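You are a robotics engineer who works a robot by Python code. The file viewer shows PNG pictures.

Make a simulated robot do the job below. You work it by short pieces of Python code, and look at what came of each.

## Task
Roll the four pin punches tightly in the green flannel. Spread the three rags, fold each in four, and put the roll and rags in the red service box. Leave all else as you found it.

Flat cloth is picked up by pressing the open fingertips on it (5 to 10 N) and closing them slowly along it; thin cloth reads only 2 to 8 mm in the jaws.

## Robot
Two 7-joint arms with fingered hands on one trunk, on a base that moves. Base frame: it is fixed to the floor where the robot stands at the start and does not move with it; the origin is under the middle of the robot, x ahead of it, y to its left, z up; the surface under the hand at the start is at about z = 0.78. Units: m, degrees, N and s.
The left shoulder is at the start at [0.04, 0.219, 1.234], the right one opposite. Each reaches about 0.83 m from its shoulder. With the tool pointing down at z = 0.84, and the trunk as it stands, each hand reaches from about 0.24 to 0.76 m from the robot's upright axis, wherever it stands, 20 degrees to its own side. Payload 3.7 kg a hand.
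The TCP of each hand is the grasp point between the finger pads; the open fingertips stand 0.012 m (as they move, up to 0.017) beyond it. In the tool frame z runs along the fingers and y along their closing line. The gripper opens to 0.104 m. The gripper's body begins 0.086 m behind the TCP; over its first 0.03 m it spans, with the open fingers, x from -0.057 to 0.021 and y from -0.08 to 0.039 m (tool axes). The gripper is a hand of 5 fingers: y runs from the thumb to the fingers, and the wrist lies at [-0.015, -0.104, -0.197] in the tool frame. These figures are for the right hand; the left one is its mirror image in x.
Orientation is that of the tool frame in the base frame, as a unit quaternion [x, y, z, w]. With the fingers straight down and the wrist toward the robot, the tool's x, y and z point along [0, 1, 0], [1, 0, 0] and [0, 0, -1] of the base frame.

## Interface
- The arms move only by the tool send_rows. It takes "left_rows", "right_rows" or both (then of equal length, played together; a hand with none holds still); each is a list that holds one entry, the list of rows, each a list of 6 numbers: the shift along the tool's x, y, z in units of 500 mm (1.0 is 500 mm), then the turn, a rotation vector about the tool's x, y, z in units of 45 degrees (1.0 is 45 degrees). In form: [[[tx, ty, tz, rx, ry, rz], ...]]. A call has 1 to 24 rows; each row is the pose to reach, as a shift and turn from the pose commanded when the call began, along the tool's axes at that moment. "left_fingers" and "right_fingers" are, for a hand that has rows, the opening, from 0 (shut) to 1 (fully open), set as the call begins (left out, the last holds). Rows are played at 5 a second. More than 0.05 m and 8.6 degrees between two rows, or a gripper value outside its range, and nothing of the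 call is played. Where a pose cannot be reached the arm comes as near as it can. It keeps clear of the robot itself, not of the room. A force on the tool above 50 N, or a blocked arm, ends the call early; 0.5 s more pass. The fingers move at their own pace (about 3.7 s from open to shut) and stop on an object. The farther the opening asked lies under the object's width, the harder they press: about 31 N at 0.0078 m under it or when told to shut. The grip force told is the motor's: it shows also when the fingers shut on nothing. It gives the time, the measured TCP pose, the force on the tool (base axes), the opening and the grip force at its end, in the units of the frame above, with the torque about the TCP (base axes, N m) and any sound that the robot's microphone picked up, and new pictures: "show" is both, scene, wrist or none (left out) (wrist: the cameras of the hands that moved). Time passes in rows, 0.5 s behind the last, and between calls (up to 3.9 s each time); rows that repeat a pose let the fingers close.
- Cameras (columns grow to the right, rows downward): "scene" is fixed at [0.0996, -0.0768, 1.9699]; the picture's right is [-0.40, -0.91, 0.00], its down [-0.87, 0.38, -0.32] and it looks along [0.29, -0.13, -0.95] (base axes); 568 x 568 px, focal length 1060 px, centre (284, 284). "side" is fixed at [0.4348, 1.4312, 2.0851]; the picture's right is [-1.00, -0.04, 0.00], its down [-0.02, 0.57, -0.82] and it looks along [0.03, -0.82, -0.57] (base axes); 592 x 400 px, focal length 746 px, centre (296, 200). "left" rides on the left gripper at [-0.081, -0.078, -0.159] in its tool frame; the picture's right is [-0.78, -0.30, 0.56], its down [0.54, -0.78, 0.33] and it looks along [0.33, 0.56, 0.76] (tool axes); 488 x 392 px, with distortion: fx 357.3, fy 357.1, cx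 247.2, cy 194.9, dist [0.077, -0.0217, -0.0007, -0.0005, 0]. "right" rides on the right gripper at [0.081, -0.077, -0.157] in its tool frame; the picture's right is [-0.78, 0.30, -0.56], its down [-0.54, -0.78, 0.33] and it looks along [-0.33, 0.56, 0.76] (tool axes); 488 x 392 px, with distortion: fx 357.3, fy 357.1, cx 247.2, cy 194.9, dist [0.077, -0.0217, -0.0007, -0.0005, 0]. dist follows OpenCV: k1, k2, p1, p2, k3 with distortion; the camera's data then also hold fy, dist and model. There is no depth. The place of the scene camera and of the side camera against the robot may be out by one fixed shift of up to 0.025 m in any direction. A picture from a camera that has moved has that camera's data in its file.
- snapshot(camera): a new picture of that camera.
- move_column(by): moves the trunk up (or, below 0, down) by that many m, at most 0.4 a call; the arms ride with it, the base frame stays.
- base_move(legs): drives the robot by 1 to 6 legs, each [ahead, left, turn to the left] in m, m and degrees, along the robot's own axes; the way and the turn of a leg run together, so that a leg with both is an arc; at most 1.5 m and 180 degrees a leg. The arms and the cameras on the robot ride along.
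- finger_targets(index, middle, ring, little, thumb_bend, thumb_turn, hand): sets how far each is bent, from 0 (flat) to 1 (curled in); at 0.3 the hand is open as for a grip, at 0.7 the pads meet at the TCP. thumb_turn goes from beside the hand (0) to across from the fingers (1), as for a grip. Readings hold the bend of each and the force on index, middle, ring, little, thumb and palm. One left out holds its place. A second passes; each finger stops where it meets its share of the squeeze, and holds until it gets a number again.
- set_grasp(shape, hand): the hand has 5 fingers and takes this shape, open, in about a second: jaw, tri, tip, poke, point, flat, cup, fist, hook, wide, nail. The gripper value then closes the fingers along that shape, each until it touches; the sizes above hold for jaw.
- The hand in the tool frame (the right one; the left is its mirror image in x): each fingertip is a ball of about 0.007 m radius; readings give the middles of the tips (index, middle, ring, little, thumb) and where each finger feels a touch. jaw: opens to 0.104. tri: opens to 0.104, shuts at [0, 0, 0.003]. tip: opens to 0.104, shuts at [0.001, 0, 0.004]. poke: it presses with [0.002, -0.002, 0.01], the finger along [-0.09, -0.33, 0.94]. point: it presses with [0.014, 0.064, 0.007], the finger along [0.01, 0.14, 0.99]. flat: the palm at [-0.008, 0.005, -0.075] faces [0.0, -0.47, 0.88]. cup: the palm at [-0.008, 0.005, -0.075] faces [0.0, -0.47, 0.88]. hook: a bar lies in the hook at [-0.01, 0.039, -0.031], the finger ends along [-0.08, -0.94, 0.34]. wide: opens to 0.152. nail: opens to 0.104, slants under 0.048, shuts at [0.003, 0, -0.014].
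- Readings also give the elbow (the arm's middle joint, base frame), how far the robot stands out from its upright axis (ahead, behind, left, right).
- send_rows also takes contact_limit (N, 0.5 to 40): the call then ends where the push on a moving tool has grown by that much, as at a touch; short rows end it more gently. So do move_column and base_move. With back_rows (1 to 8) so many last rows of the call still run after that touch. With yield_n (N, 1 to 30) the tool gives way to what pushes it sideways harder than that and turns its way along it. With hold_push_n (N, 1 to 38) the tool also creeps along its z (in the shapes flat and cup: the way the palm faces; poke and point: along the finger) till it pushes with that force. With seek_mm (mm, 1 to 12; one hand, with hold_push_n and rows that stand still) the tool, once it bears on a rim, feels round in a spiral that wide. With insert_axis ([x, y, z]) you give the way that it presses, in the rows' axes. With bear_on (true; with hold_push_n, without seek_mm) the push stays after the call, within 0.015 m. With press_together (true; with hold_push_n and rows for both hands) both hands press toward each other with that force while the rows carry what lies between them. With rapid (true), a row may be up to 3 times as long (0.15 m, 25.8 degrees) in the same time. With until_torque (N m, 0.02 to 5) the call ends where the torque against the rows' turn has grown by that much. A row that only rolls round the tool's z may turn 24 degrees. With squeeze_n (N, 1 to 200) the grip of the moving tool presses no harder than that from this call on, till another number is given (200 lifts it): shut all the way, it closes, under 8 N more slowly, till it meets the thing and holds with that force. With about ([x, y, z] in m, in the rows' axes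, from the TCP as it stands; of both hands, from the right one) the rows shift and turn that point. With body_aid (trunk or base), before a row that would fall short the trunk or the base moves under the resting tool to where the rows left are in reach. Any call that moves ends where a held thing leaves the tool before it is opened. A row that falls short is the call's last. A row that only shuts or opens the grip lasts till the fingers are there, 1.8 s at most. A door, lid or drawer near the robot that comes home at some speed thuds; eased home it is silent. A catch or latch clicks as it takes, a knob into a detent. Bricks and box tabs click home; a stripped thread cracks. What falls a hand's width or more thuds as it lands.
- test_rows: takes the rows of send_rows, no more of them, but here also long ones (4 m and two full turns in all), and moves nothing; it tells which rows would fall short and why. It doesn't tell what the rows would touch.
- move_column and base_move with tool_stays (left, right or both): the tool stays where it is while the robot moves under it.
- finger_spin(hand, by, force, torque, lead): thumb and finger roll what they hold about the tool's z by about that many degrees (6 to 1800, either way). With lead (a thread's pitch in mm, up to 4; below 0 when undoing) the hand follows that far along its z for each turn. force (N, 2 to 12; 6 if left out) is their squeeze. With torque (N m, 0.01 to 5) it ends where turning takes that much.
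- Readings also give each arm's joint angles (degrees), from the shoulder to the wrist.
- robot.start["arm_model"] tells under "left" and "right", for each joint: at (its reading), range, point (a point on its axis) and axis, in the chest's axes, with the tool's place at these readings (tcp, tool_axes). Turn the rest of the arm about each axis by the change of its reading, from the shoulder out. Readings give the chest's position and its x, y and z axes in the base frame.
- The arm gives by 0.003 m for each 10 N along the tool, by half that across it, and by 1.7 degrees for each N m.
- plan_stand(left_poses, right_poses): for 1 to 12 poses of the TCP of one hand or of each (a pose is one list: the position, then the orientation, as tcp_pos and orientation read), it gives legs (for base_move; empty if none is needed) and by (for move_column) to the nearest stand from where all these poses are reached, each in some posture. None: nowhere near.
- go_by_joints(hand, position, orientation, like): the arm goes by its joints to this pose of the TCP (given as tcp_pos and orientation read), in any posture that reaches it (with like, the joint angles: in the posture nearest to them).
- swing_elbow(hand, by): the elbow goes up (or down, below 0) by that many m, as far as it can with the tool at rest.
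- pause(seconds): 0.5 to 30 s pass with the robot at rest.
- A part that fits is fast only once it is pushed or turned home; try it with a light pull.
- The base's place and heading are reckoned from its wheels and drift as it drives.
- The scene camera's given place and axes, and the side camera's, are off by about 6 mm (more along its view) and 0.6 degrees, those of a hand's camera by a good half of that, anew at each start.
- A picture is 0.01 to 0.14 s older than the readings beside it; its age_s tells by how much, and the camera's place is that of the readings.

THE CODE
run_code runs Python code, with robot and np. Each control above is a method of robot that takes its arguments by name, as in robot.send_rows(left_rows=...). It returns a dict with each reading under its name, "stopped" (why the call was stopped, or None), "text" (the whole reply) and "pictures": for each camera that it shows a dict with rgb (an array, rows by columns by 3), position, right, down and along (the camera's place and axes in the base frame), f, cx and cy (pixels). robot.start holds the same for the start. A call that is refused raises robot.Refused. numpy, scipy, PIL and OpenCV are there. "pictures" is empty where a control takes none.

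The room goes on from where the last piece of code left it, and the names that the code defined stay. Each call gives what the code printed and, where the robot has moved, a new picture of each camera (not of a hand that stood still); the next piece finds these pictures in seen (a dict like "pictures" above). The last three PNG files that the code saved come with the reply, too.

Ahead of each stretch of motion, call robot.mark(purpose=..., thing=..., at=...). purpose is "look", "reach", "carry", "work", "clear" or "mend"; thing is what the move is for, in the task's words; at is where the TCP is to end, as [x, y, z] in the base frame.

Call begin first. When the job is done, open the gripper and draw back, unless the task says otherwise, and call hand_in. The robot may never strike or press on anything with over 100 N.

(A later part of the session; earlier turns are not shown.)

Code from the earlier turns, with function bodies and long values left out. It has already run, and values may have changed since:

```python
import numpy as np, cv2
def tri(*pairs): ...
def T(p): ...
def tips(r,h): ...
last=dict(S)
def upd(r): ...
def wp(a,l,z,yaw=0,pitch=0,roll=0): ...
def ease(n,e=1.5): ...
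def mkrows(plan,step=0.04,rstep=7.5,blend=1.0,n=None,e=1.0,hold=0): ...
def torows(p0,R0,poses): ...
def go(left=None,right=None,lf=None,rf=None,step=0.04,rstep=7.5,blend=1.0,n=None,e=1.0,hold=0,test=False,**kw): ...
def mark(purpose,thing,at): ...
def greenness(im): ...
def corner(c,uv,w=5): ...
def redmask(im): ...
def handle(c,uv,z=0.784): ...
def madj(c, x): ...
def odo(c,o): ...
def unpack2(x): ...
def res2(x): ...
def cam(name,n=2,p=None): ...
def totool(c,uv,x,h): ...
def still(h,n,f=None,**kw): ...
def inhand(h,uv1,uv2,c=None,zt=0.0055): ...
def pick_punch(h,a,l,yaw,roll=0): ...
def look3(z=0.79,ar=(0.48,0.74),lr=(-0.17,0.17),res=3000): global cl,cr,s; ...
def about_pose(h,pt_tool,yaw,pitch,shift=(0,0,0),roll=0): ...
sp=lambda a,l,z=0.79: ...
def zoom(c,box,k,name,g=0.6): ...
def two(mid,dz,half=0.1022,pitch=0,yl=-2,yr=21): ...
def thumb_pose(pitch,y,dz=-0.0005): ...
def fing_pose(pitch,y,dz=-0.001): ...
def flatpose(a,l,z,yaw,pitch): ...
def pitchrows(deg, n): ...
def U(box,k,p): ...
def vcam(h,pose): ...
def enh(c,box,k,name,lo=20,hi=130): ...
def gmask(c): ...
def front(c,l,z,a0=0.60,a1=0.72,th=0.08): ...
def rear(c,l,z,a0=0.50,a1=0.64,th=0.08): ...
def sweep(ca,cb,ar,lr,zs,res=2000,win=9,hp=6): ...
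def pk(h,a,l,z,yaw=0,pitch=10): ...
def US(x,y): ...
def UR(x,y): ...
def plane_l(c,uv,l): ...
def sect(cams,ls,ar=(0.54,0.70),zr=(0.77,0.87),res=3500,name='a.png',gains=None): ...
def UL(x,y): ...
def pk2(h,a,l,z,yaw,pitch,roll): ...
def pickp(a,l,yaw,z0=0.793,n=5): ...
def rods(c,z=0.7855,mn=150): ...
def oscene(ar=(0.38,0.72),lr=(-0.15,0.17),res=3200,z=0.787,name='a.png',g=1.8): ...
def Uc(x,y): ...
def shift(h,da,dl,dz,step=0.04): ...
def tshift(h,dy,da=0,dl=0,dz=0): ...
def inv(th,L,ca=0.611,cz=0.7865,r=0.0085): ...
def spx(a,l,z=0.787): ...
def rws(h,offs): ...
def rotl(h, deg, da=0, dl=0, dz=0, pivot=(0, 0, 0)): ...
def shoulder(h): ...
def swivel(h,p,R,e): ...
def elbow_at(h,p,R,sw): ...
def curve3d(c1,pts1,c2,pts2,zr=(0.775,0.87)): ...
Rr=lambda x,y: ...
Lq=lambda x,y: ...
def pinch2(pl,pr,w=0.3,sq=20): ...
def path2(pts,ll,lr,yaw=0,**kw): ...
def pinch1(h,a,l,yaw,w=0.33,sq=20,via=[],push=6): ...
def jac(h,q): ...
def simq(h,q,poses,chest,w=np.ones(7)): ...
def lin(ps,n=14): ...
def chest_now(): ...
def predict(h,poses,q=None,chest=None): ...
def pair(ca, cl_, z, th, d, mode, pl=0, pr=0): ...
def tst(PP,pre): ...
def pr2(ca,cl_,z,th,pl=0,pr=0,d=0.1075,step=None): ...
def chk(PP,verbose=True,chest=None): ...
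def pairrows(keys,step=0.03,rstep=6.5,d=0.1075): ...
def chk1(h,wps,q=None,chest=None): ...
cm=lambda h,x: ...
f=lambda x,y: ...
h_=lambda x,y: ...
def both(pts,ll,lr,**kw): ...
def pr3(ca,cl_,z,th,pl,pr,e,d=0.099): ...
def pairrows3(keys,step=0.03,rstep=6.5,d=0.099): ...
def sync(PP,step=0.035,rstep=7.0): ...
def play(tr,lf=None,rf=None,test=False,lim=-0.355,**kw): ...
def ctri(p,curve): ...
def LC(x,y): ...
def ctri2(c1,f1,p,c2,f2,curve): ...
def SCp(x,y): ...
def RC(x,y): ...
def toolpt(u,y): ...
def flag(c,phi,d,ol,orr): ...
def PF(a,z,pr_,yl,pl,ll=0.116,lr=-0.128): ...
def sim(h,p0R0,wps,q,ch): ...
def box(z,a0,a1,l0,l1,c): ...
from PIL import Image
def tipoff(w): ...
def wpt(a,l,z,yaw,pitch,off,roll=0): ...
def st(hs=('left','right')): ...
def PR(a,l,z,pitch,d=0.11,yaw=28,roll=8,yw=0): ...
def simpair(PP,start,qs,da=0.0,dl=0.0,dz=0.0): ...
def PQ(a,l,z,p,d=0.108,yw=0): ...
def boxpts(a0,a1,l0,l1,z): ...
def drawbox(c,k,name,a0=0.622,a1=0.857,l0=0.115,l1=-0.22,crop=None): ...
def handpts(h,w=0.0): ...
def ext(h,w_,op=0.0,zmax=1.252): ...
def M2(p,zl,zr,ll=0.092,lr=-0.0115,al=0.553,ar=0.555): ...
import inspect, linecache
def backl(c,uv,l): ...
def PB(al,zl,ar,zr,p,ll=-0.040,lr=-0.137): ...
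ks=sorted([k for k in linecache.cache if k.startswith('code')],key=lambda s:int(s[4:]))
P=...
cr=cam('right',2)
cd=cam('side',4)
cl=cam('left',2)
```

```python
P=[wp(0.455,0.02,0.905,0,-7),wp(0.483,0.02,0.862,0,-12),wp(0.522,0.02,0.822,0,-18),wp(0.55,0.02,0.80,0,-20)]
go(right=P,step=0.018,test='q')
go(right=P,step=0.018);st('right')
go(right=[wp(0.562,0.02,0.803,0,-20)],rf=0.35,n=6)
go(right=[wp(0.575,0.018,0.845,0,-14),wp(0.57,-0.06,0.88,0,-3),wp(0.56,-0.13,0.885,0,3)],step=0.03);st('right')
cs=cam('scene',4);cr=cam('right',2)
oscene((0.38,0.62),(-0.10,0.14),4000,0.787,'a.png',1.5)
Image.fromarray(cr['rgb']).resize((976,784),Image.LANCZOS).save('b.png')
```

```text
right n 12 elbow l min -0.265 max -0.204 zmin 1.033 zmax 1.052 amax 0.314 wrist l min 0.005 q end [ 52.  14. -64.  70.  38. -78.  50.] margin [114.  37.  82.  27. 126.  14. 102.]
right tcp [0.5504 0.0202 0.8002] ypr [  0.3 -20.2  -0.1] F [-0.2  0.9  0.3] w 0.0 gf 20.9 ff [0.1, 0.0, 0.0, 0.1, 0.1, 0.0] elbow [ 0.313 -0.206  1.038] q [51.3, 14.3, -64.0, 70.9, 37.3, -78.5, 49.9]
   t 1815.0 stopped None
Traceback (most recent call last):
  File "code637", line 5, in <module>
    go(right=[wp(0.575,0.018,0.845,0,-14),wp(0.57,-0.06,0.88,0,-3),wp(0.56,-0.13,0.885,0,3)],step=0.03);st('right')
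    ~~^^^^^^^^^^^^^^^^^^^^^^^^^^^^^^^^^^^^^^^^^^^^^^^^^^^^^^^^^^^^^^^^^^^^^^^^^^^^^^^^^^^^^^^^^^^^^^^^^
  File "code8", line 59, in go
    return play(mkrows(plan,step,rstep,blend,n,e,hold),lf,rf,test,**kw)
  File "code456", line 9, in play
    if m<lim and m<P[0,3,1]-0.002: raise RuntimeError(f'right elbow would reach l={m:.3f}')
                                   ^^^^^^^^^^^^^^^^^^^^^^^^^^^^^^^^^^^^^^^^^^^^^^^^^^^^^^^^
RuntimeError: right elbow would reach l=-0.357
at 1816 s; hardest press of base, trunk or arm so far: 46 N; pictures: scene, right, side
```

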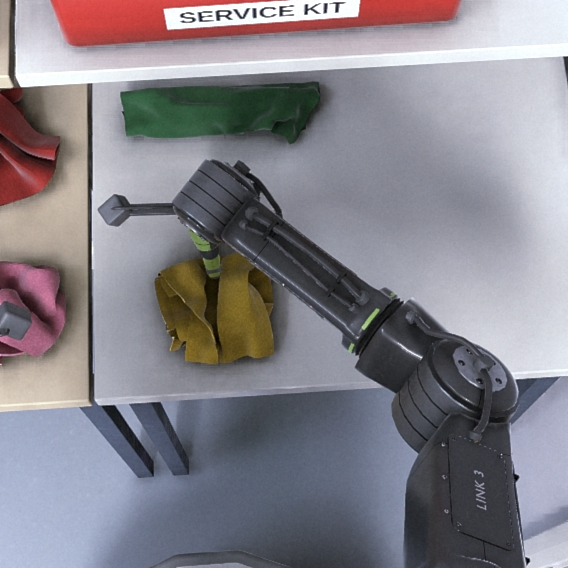

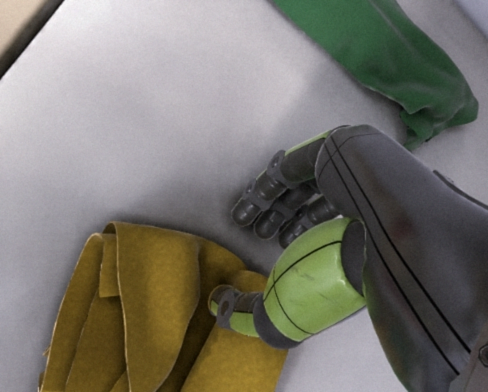

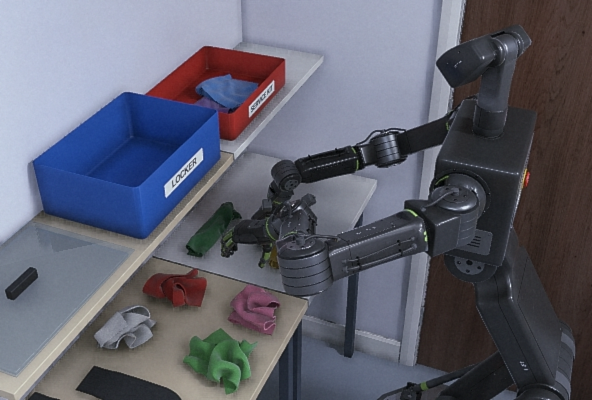

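```python
go(right=[wp(0.577,0.018,0.845,0,-14),wp(0.575,-0.02,0.875,0,-5)],step=0.03);st('right')
cs=cam('scene',4);cr=cam('right',2)
oscene((0.38,0.62),(-0.10,0.14),4000,0.787,'a.png',1.5)
Image.fromarray(cr['rgb']).resize((976,784),Image.LANCZOS).save('b.png')
```

```text
right tcp [ 0.5745 -0.02    0.8745] ypr [-0.1 -5.3  0. ] F [-0.2  1.   0.2] w 0.0374 gf 0.0 ff [0.1, 0.0, 0.1, 0.1, 0.1, 0.0] elbow [ 0.305 -0.266  1.055] q [52.8, 25.4, -62.9, 89.9, 30.4, -79.1, 56.1]
   t 1817.8 stopped None
at 1818 s; hardest press of base, trunk or arm so far: 46 N; pictures: scene, right, side, a.png, b.png
```

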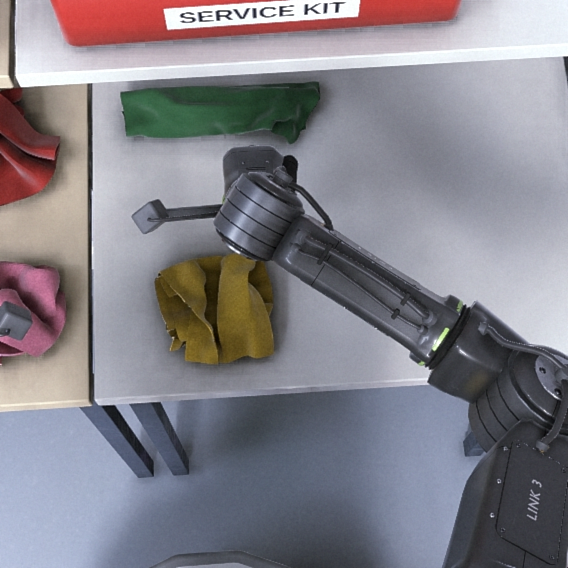

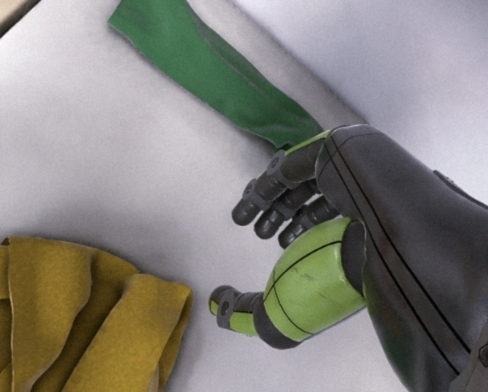

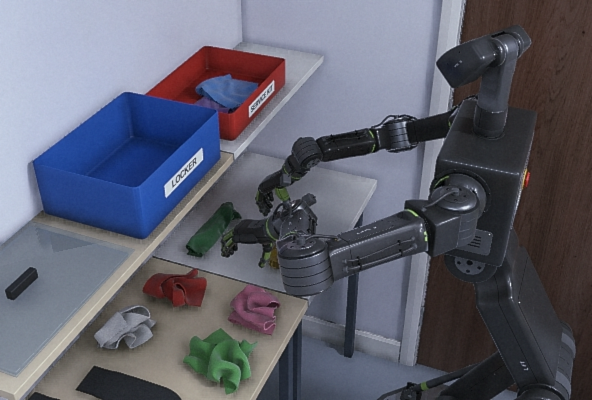

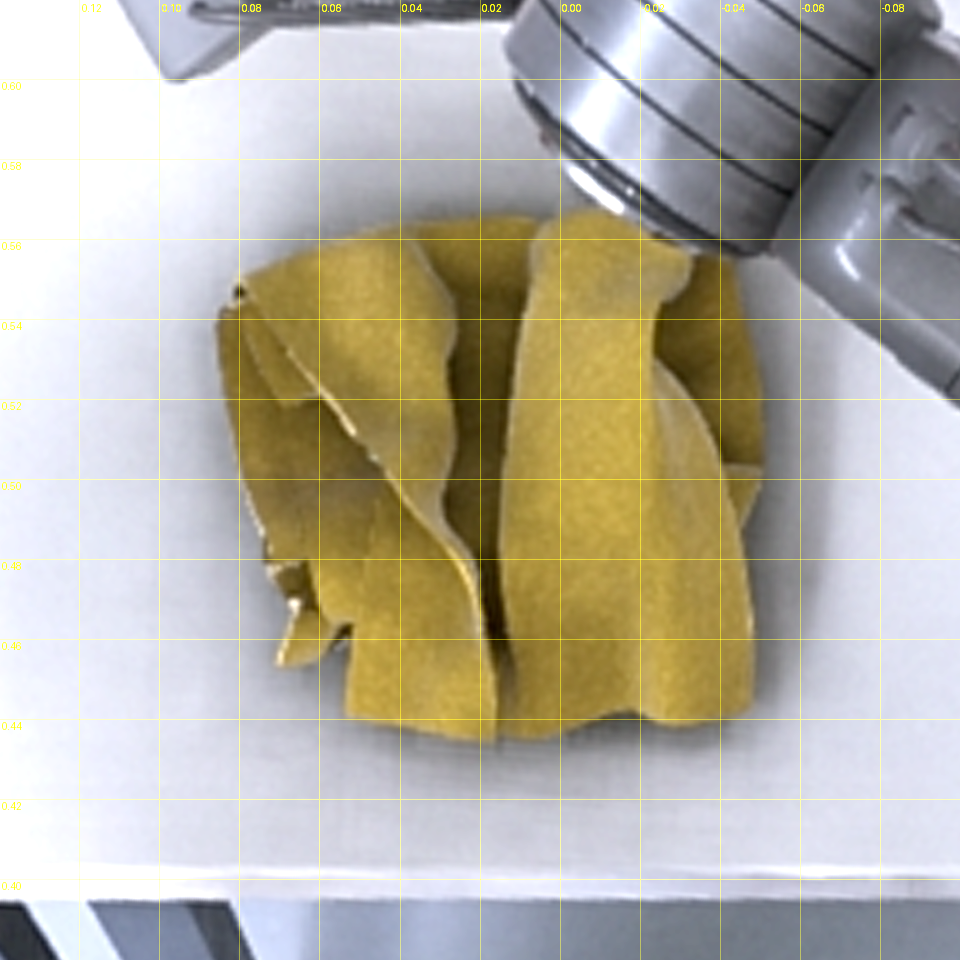

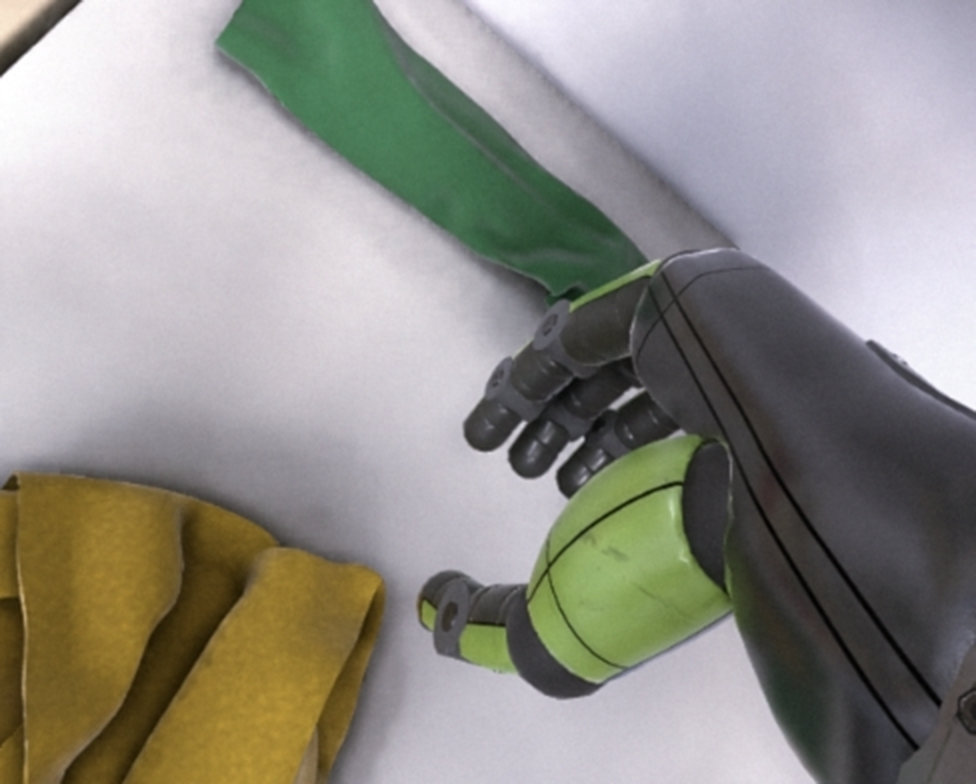

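```python
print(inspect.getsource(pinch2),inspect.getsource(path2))
chk1('right',[wp(0.50,-0.06,0.875,18,0),wp(0.45,-0.07,0.86,35,2),wp(0.455,-0.038,0.795,35,0),wp(0.45,-0.04,0.95,30,8,6),wp(0.45,-0.04,1.09,28,22,8),wp(0.70,-0.04,0.81,28,0,8)])
chk1('left',[wp(0.48,0.18,0.90,-22,6),wp(0.45,0.125,0.865,-40,2),wp(0.455,0.06,0.8,-40,0),wp(0.45,0.075,0.95,-30,8,-6),wp(0.45,0.075,1.09,-28,22,-8),wp(0.70,0.075,0.81,-28,0,-8)])
hit=[k for k in ks if 'PR(' in ''.join(linecache.cache[k][2])]
print(hit)
```

```text
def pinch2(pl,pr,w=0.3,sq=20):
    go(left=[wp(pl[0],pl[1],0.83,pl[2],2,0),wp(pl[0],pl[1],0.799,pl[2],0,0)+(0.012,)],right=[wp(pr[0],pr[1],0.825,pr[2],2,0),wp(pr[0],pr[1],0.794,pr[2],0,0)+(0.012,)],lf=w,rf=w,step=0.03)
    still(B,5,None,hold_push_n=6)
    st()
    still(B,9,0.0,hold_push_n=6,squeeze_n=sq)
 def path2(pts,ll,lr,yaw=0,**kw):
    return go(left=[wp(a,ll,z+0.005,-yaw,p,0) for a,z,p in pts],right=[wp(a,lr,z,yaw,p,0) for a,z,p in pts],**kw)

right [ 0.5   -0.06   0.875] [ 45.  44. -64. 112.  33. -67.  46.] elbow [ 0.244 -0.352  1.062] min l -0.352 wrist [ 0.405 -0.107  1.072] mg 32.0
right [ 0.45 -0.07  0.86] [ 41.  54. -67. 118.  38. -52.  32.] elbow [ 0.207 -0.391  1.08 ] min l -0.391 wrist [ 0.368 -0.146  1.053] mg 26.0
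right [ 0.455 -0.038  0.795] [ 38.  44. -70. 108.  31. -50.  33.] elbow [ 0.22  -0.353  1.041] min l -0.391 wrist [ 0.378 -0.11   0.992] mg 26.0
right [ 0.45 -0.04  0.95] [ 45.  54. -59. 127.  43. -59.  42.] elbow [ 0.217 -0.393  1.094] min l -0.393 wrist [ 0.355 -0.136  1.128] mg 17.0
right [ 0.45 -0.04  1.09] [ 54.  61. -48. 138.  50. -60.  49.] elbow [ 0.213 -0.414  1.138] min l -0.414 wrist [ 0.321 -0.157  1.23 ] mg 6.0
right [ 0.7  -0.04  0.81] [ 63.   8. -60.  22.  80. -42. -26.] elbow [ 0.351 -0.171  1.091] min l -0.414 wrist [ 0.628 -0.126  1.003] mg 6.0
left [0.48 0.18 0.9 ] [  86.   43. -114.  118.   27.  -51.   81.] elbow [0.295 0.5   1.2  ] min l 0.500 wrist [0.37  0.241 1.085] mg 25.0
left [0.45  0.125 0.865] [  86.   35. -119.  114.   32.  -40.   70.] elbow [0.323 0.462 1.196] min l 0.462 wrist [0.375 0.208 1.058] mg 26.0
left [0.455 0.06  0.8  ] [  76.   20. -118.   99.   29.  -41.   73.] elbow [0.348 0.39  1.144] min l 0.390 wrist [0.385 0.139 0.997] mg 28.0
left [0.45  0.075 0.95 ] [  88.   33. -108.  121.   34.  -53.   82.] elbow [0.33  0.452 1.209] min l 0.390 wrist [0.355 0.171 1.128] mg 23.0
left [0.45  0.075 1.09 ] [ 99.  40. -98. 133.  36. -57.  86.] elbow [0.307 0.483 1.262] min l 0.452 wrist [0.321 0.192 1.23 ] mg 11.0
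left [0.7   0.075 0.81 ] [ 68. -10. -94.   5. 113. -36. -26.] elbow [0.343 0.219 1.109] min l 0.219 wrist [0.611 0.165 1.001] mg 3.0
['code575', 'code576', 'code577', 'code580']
at 1818 s; hardest press of base, trunk or arm so far: 46 N; pictures: none, as the robot has not moved
```

```python
mark('mend','yellow rag: take the two corners of one end',[0.455,-0.038,0.795])
upd(robot.swing_elbow(hand='right',by=-0.075));upd(robot.swing_elbow(hand='left',by=-0.14));st()
chk1('right',[wp(0.50,-0.06,0.875,18,0),wp(0.45,-0.07,0.86,35,2),wp(0.455,-0.038,0.795,35,0),wp(0.45,-0.04,0.95,30,8,6),wp(0.46,-0.04,1.09,24,22,10),wp(0.68,-0.04,0.81,20,5,10)])
chk1('left',[wp(0.48,0.18,0.90,-22,6),wp(0.45,0.125,0.865,-40,2),wp(0.455,0.06,0.8,-40,0),wp(0.45,0.075,0.95,-30,8,-6),wp(0.46,0.075,1.09,-24,22,-10),wp(0.68,0.075,0.81,-20,5,-10)])
```

```text
left tcp [0.5238 0.2508 0.9484] ypr [-5.2 12.  -0.1] F [ 0.1 -0.1  0.3] w 0.0608 gf 0.0 ff [0.0, 0.0, 0.1, 0.1, 0.0, 0.0] elbow [0.217 0.519 1.077] q [45.4, 48.6, -57.1, 119.9, 23.8, -71.6, 57.2]
right tcp [ 0.5749 -0.0205  0.8739] ypr [-0.1 -5.2  0.1] F [-0.3  0.8  0.1] w 0.0374 gf 0.0 ff [0.0, 0.1, 0.0, 0.0, 0.0, 0.0] elbow [ 0.264 -0.2    0.983] q [36.5, 11.9, -35.0, 89.8, 12.0, -87.0, 35.2]
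   t 1820.7 stopped None
right [ 0.5   -0.06   0.875] [ 23.  28. -32. 112.  24. -79.  23.] elbow [ 0.194 -0.283  0.97 ] min l -0.283 wrist [ 0.405 -0.107  1.072] mg 29.0
right [ 0.45 -0.07  0.86] [ 15.  38. -31. 118.  37. -68.   9.] elbow [ 0.152 -0.332  0.983] min l -0.332 wrist [ 0.367 -0.146  1.053] mg 26.0
right [ 0.455 -0.038  0.795] [ 15.  30. -37. 108.  29. -63.   8.] elbow [ 0.153 -0.296  0.96 ] min l -0.332 wrist [ 0.378 -0.11   0.992] mg 26.0
right [ 0.45 -0.04  0.95] [ 20.  35. -26. 127.  40. -78.  19.] elbow [ 0.176 -0.319  0.983] min l -0.319 wrist [ 0.355 -0.136  1.128] mg 17.0
right [ 0.46 -0.04  1.09] [ 31.  34. -16. 137.  45. -85.  29.] elbow [ 0.221 -0.315  1.007] min l -0.320 wrist [ 0.326 -0.153  1.229] mg 7.0
right [ 0.68 -0.04  0.81] [ 45.  12. -31.  50.  44. -47.  -7.] elbow [ 0.3   -0.198  1.019] min l -0.315 wrist [ 0.583 -0.127  0.992] mg 7.0
left [0.48 0.18 0.9 ] [ 45.  43. -64. 118.  28. -67.  47.] elbow [0.23  0.497 1.056] min l 0.497 wrist [0.37  0.241 1.085] mg 24.0
left [0.45  0.125 0.865] [ 47.  38. -71. 113.  36. -60.  32.] elbow [0.248 0.473 1.048] min l 0.473 wrist [0.374 0.208 1.058] mg 26.0
left [0.455 0.06  0.8  ] [ 43.  24. -75.  99.  28. -58.  34.] elbow [0.263 0.405 1.012] min l 0.405 wrist [0.385 0.139 0.997] mg 31.0
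left [0.45  0.075 0.95 ] [ 49.  30. -64. 121.  32. -73.  47.] elbow [0.271 0.439 1.044] min l 0.405 wrist [0.355 0.171 1.128] mg 23.0
left [0.46  0.075 1.09 ] [ 57.  30. -54. 131.  33. -81.  56.] elbow [0.297 0.439 1.079] min l 0.439 wrist [0.326 0.188 1.229] mg 13.0
left [0.68  0.075 0.81 ] [ 58.   3. -64.  37.  53. -35.  12.] elbow [0.33  0.292 1.064] min l 0.292 wrist [0.583 0.162 0.992] mg 13.0
at 1821 s; hardest press of base, trunk or arm so far: 46 N; pictures: scene, side
```

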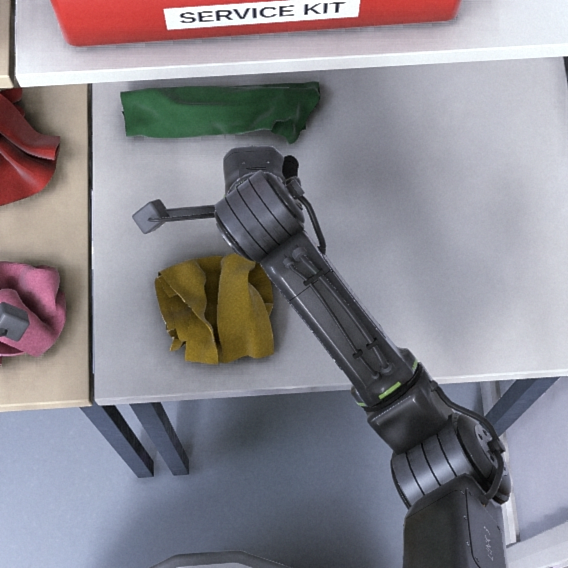

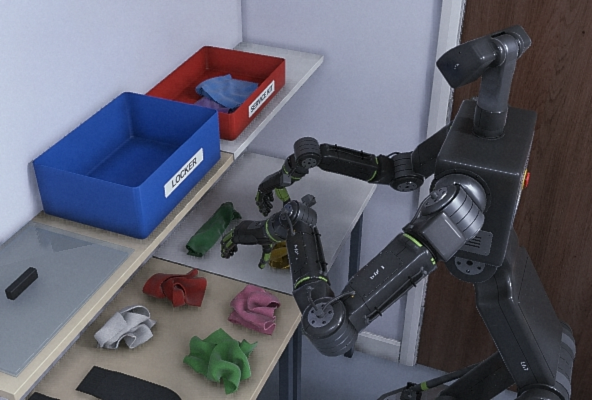

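```python
tr=sync([(wp(0.475,0.17,0.905,-18,6,-2),wp(0.50,-0.04,0.875,14,0,2)),(wp(0.44,0.105,0.862,-30,2,-4),wp(0.445,-0.048,0.858,25,2,4))],0.03,6)
play(tr,test='q');play(tr,0.35,0.33);st()
cr=cam('right',3);cl=cam('left',3);cs=cam('scene',2)
Image.fromarray(np.clip(cl['rgb']*1.5,0,255).astype(np.uint8)).resize((1464,1176),Image.LANCZOS).save('a.png')
Image.fromarray(np.clip(cr['rgb']*1.2,0,255).astype(np.uint8)).resize((1464,1176),Image.LANCZOS).save('b.png')
```

```text
left n 8 elbow l min 0.455 max 0.516 zmin 1.029 zmax 1.071 amax 0.245 wrist l min 0.185 q end [ 43.  34. -70. 115.  28. -66.  45.] margin [109.  57.  77.  24. 136.  43. 115.]
right n 8 elbow l min -0.309 max -0.207 zmin 0.962 zmax 0.980 amax 0.256 wrist l min -0.121 q end [ 14.  33. -31. 120.  28. -72.  21.] margin [ 80.  37. 112.  24. 136.  29. 138.]
left tcp [0.4403 0.1039 0.8625] ypr [-29.7   2.   -3.8] F [-0.2 -0.2  0.4] w 0.0356 gf 0.0 ff [0.0, 0.0, 0.0, 0.0, 0.1, 0.0] elbow [0.244 0.454 1.029] q [42.7, 33.9, -69.2, 115.4, 27.9, -66.1, 45.5]
right tcp [ 0.4451 -0.0477  0.858 ] ypr [25.1  2.2  4.2] F [-0.2  0.9  0.3] w 0.0328 gf 0.2 ff [0.0, 0.0, 0.0, 0.0, 0.1, 0.0] elbow [ 0.147 -0.309  0.964] q [13.4, 32.4, -31.1, 119.9, 27.7, -72.1, 20.5]
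   t 1823.4 stopped None
at 1823 s; hardest press of base, trunk or arm so far: 46 N; pictures: scene, right, left, side, a.png, b.png
```

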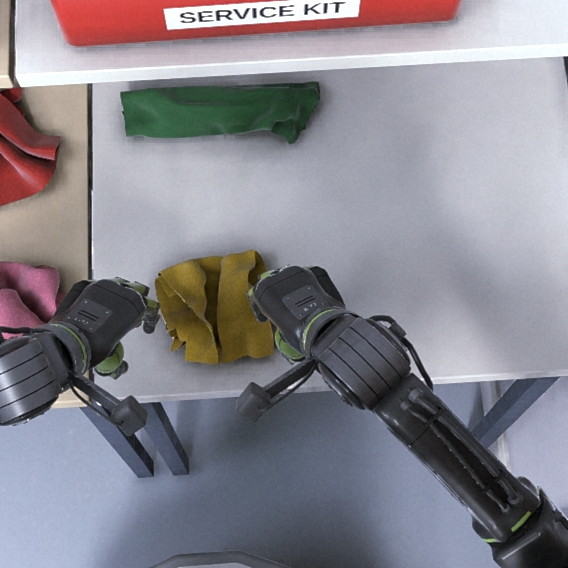

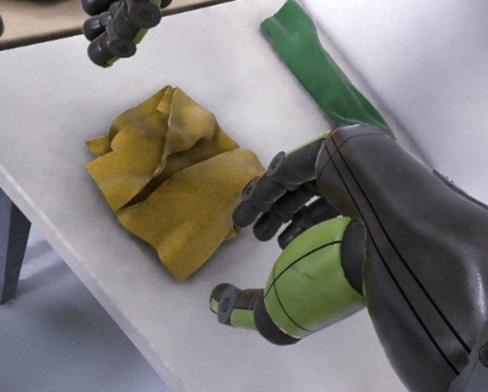

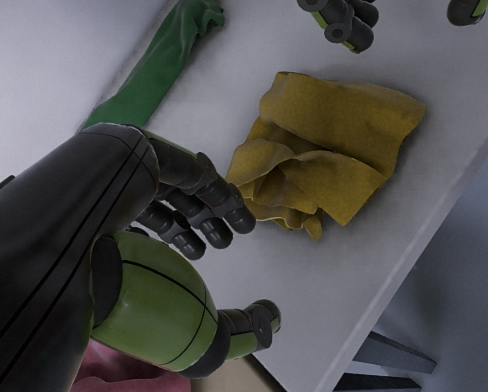

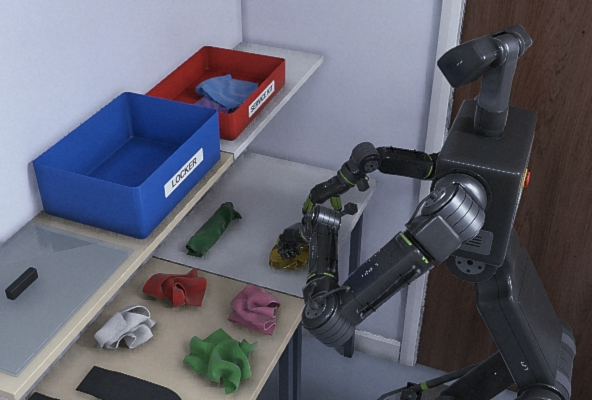

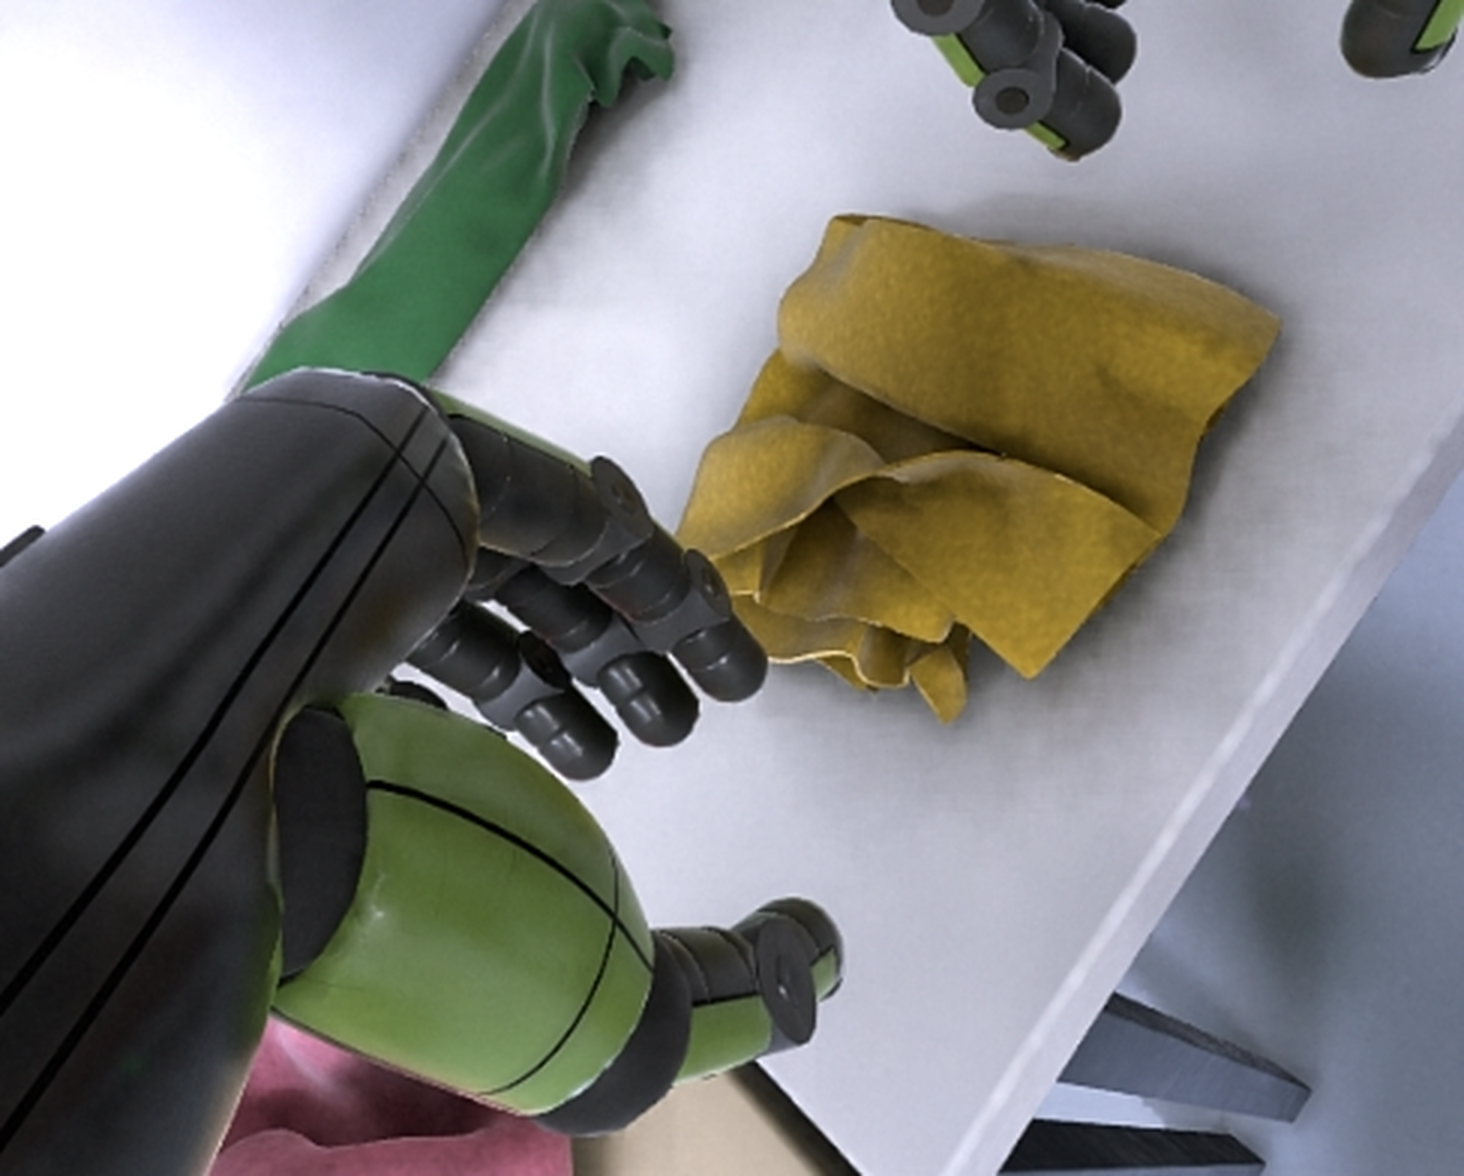

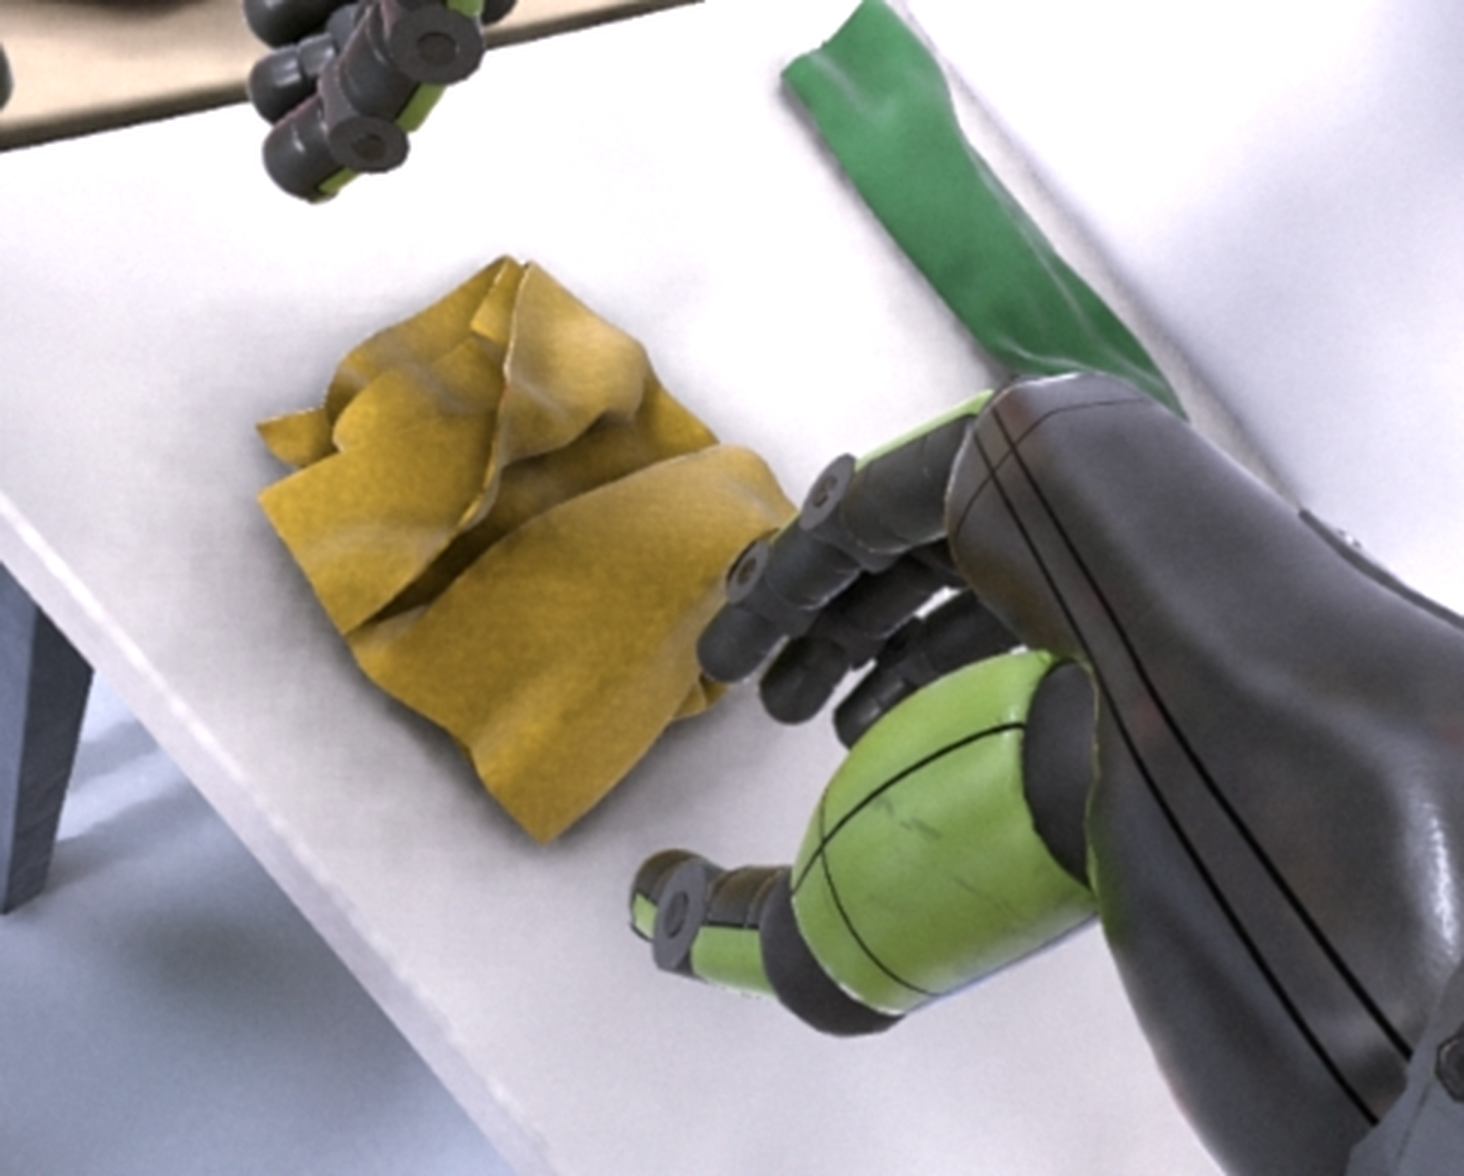

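```python
for nm,a,b in (('top corner',(1160,535),(345,633)),('2nd corner',(1030,677),(258,497)),('right corner',(1282,322),(543,843)),('low corner',(948,722),(257,427)),('3rd corner',(945,640),(335,440)),('notch',(1200,432),(470,755))):
    p,e=tri((cl,np.array(a)/3),(cr,np.array(b)/3));print(nm,T(p).round(4),np.round(e,4))
cl=cam('left',6);cr=cam('right',6)
enh(cl,(250,120,430,260),8,'a.png',10,130)
enh(cr,(70,120,220,290),8,'b.png',20,190)
```

```text
top corner [0.4247 0.0166 0.8123] [0.0003 0.0003]
2nd corner [0.4345 0.0532 0.8016] [0.0006 0.0006]
right corner [ 0.4364 -0.0428  0.7961] [0.0002 0.0002]
low corner [0.4484 0.0704 0.7939] [0.0006 0.0006]
3rd corner [0.4546 0.0559 0.8057] [0.0003 0.0003]
notch [ 0.4414 -0.0173  0.7862] [0.0005 0.0005]
at 1823 s; hardest press of base, trunk or arm so far: 46 N; pictures: a.png, b.png
```

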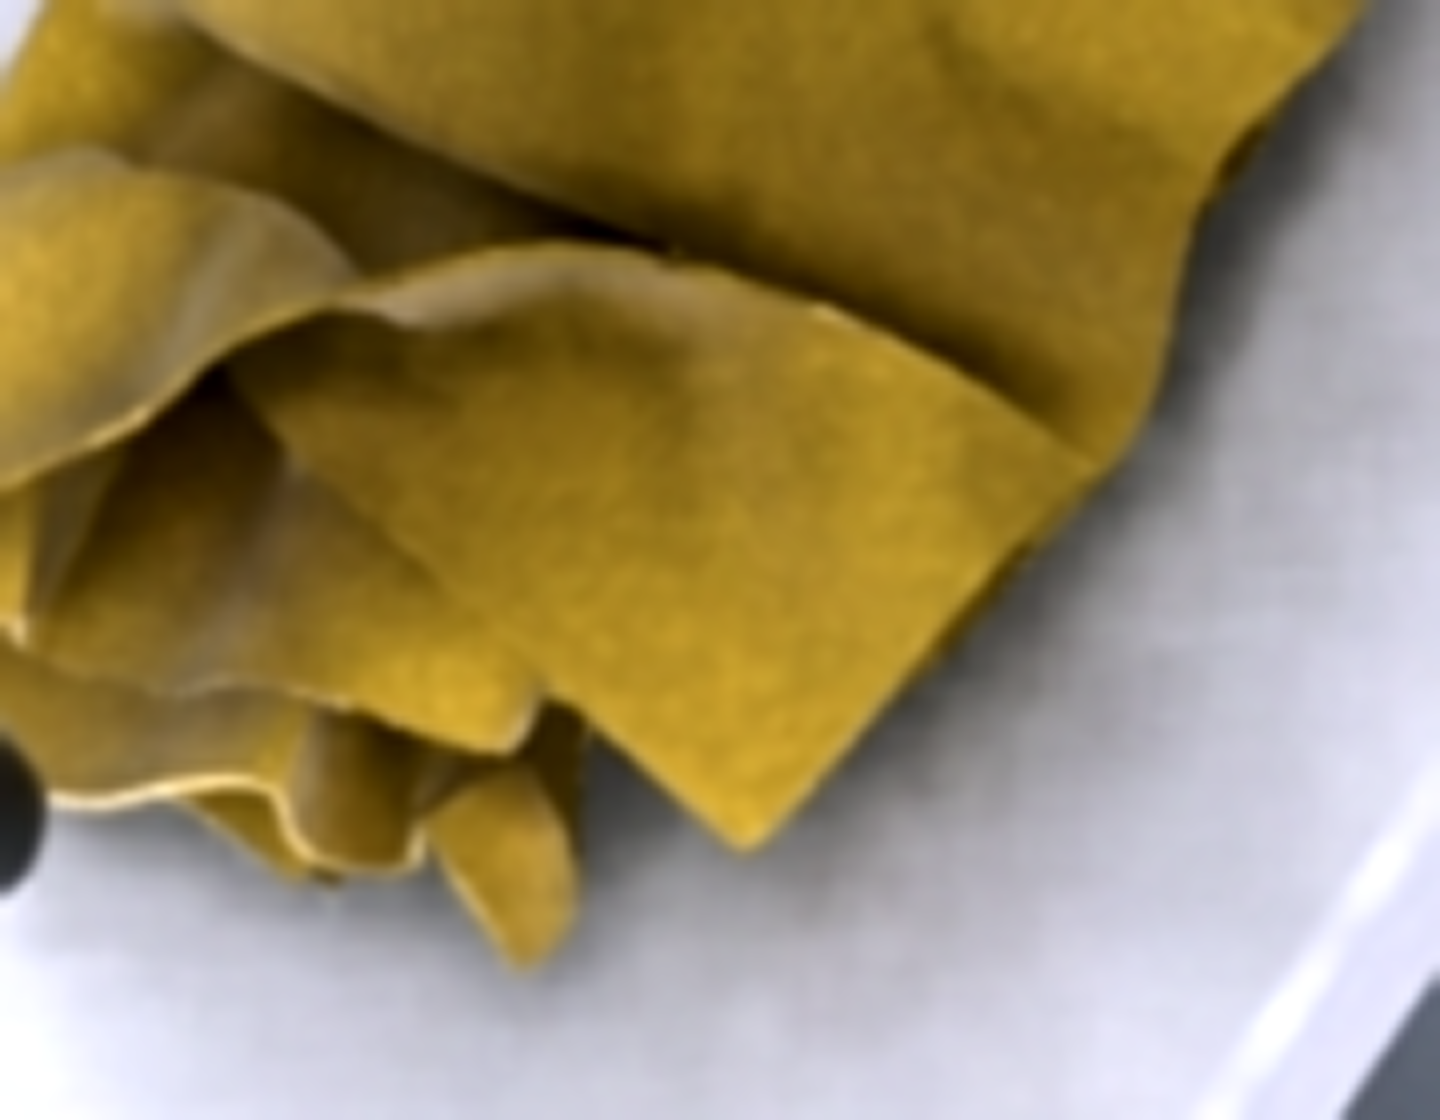

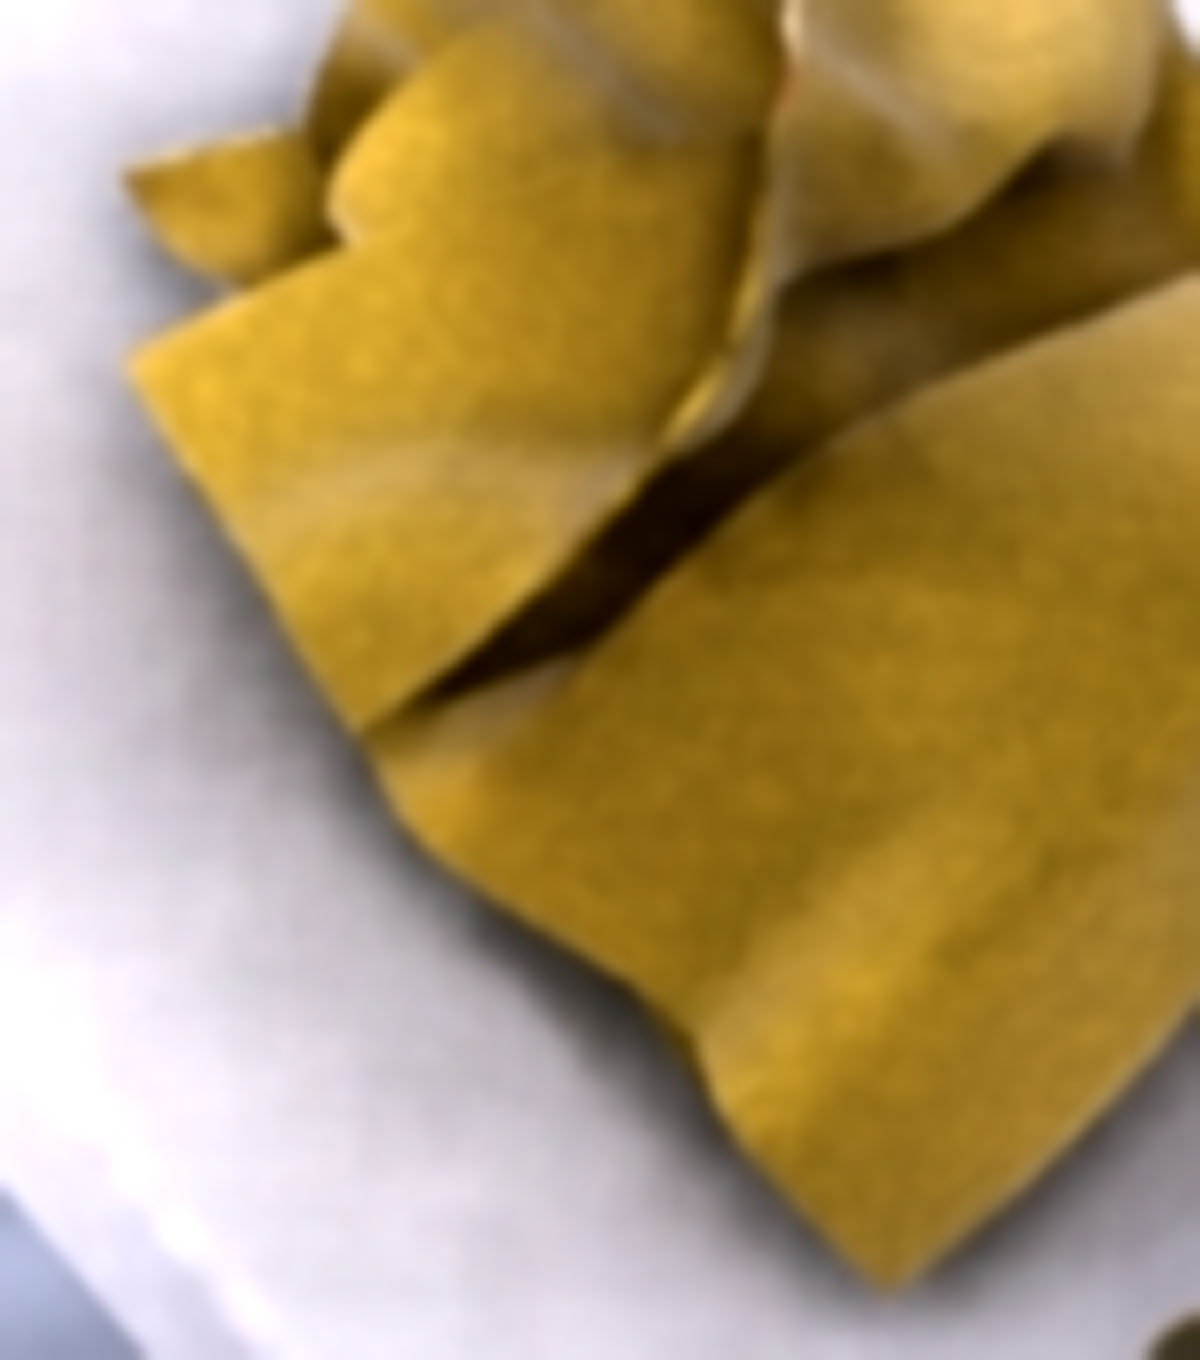

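```python
LY=[wp(0.44,0.06,0.855,-62,7,0),wp(0.441,0.035,0.835,-85,10,0)]
RY=[wp(0.455,-0.075,0.862,18,2,4),wp(0.46,-0.092,0.865,14,2,4)]
tr=sync(list(zip(LY,RY)),0.025,7.5);play(tr,test='q')
play(tr,0.52,0.26)
go(left=[wp(0.441,0.034,0.805,-85,10,0)],step=0.008,contact_limit=2);st()
print(T(tips(last,'left').T).T.round(4))
cr=cam('right',3);cl=cam('left',3);cs=cam('scene',2)
Image.fromarray(np.clip(cl['rgb']*1.6,0,255).astype(np.uint8)).resize((1464,1176),Image.LANCZOS).save('a.png')
Image.fromarray(np.clip(cr['rgb']*1.2,0,255).astype(np.uint8)).resize((1464,1176),Image.LANCZOS).save('b.png')
```

```text
left n 9 elbow l min 0.421 max 0.454 zmin 1.031 zmax 1.069 amax 0.298 wrist l min 0.173 q end [ 57.  27. -84.  90.  86. -39. -36.] margin [109.  50.  63.  30.  78.  51. 130.]
right n 9 elbow l min -0.318 max -0.309 zmin 0.965 zmax 0.968 amax 0.146 wrist l min -0.147 q end [ 12.  34. -26. 120.  25. -74.  27.] margin [ 78.  56. 116.  24. 136.  41. 145.]
left tcp [0.4407 0.0344 0.8045] ypr [-84.8  10.   -0.1] F [-0.2 -0.2  0.2] w 0.053 gf 0.0 ff [0.1, 0.0, 0.0, 0.0, 0.0, 0.0] elbow [0.289 0.414 1.051] q [53.1, 26.1, -83.4, 86.8, 86.2, -37.5, -40.3]
right tcp [ 0.4603 -0.0919  0.8657] ypr [14.   2.   4.1] F [-0.3  0.6  0.3] w 0.0273 gf 0.0 ff [0.0, 0.1, 0.0, 0.1, 0.0, 0.0] elbow [ 0.138 -0.319  0.967] q [11.6, 34.0, -25.8, 120.5, 24.6, -74.5, 27.2]
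   t 1827.5 stopped None
[[ 0.4378 -0.0004  0.8063]
 [ 0.4545  0.0017  0.806 ]
 [ 0.4714  0.0024  0.8107]
 [ 0.487   0.0045  0.8231]
 [ 0.4371  0.0689  0.7959]]
at 1828 s; hardest press of base, trunk or arm so far: 46 N; pictures: scene, right, left, side, a.png, b.png
```

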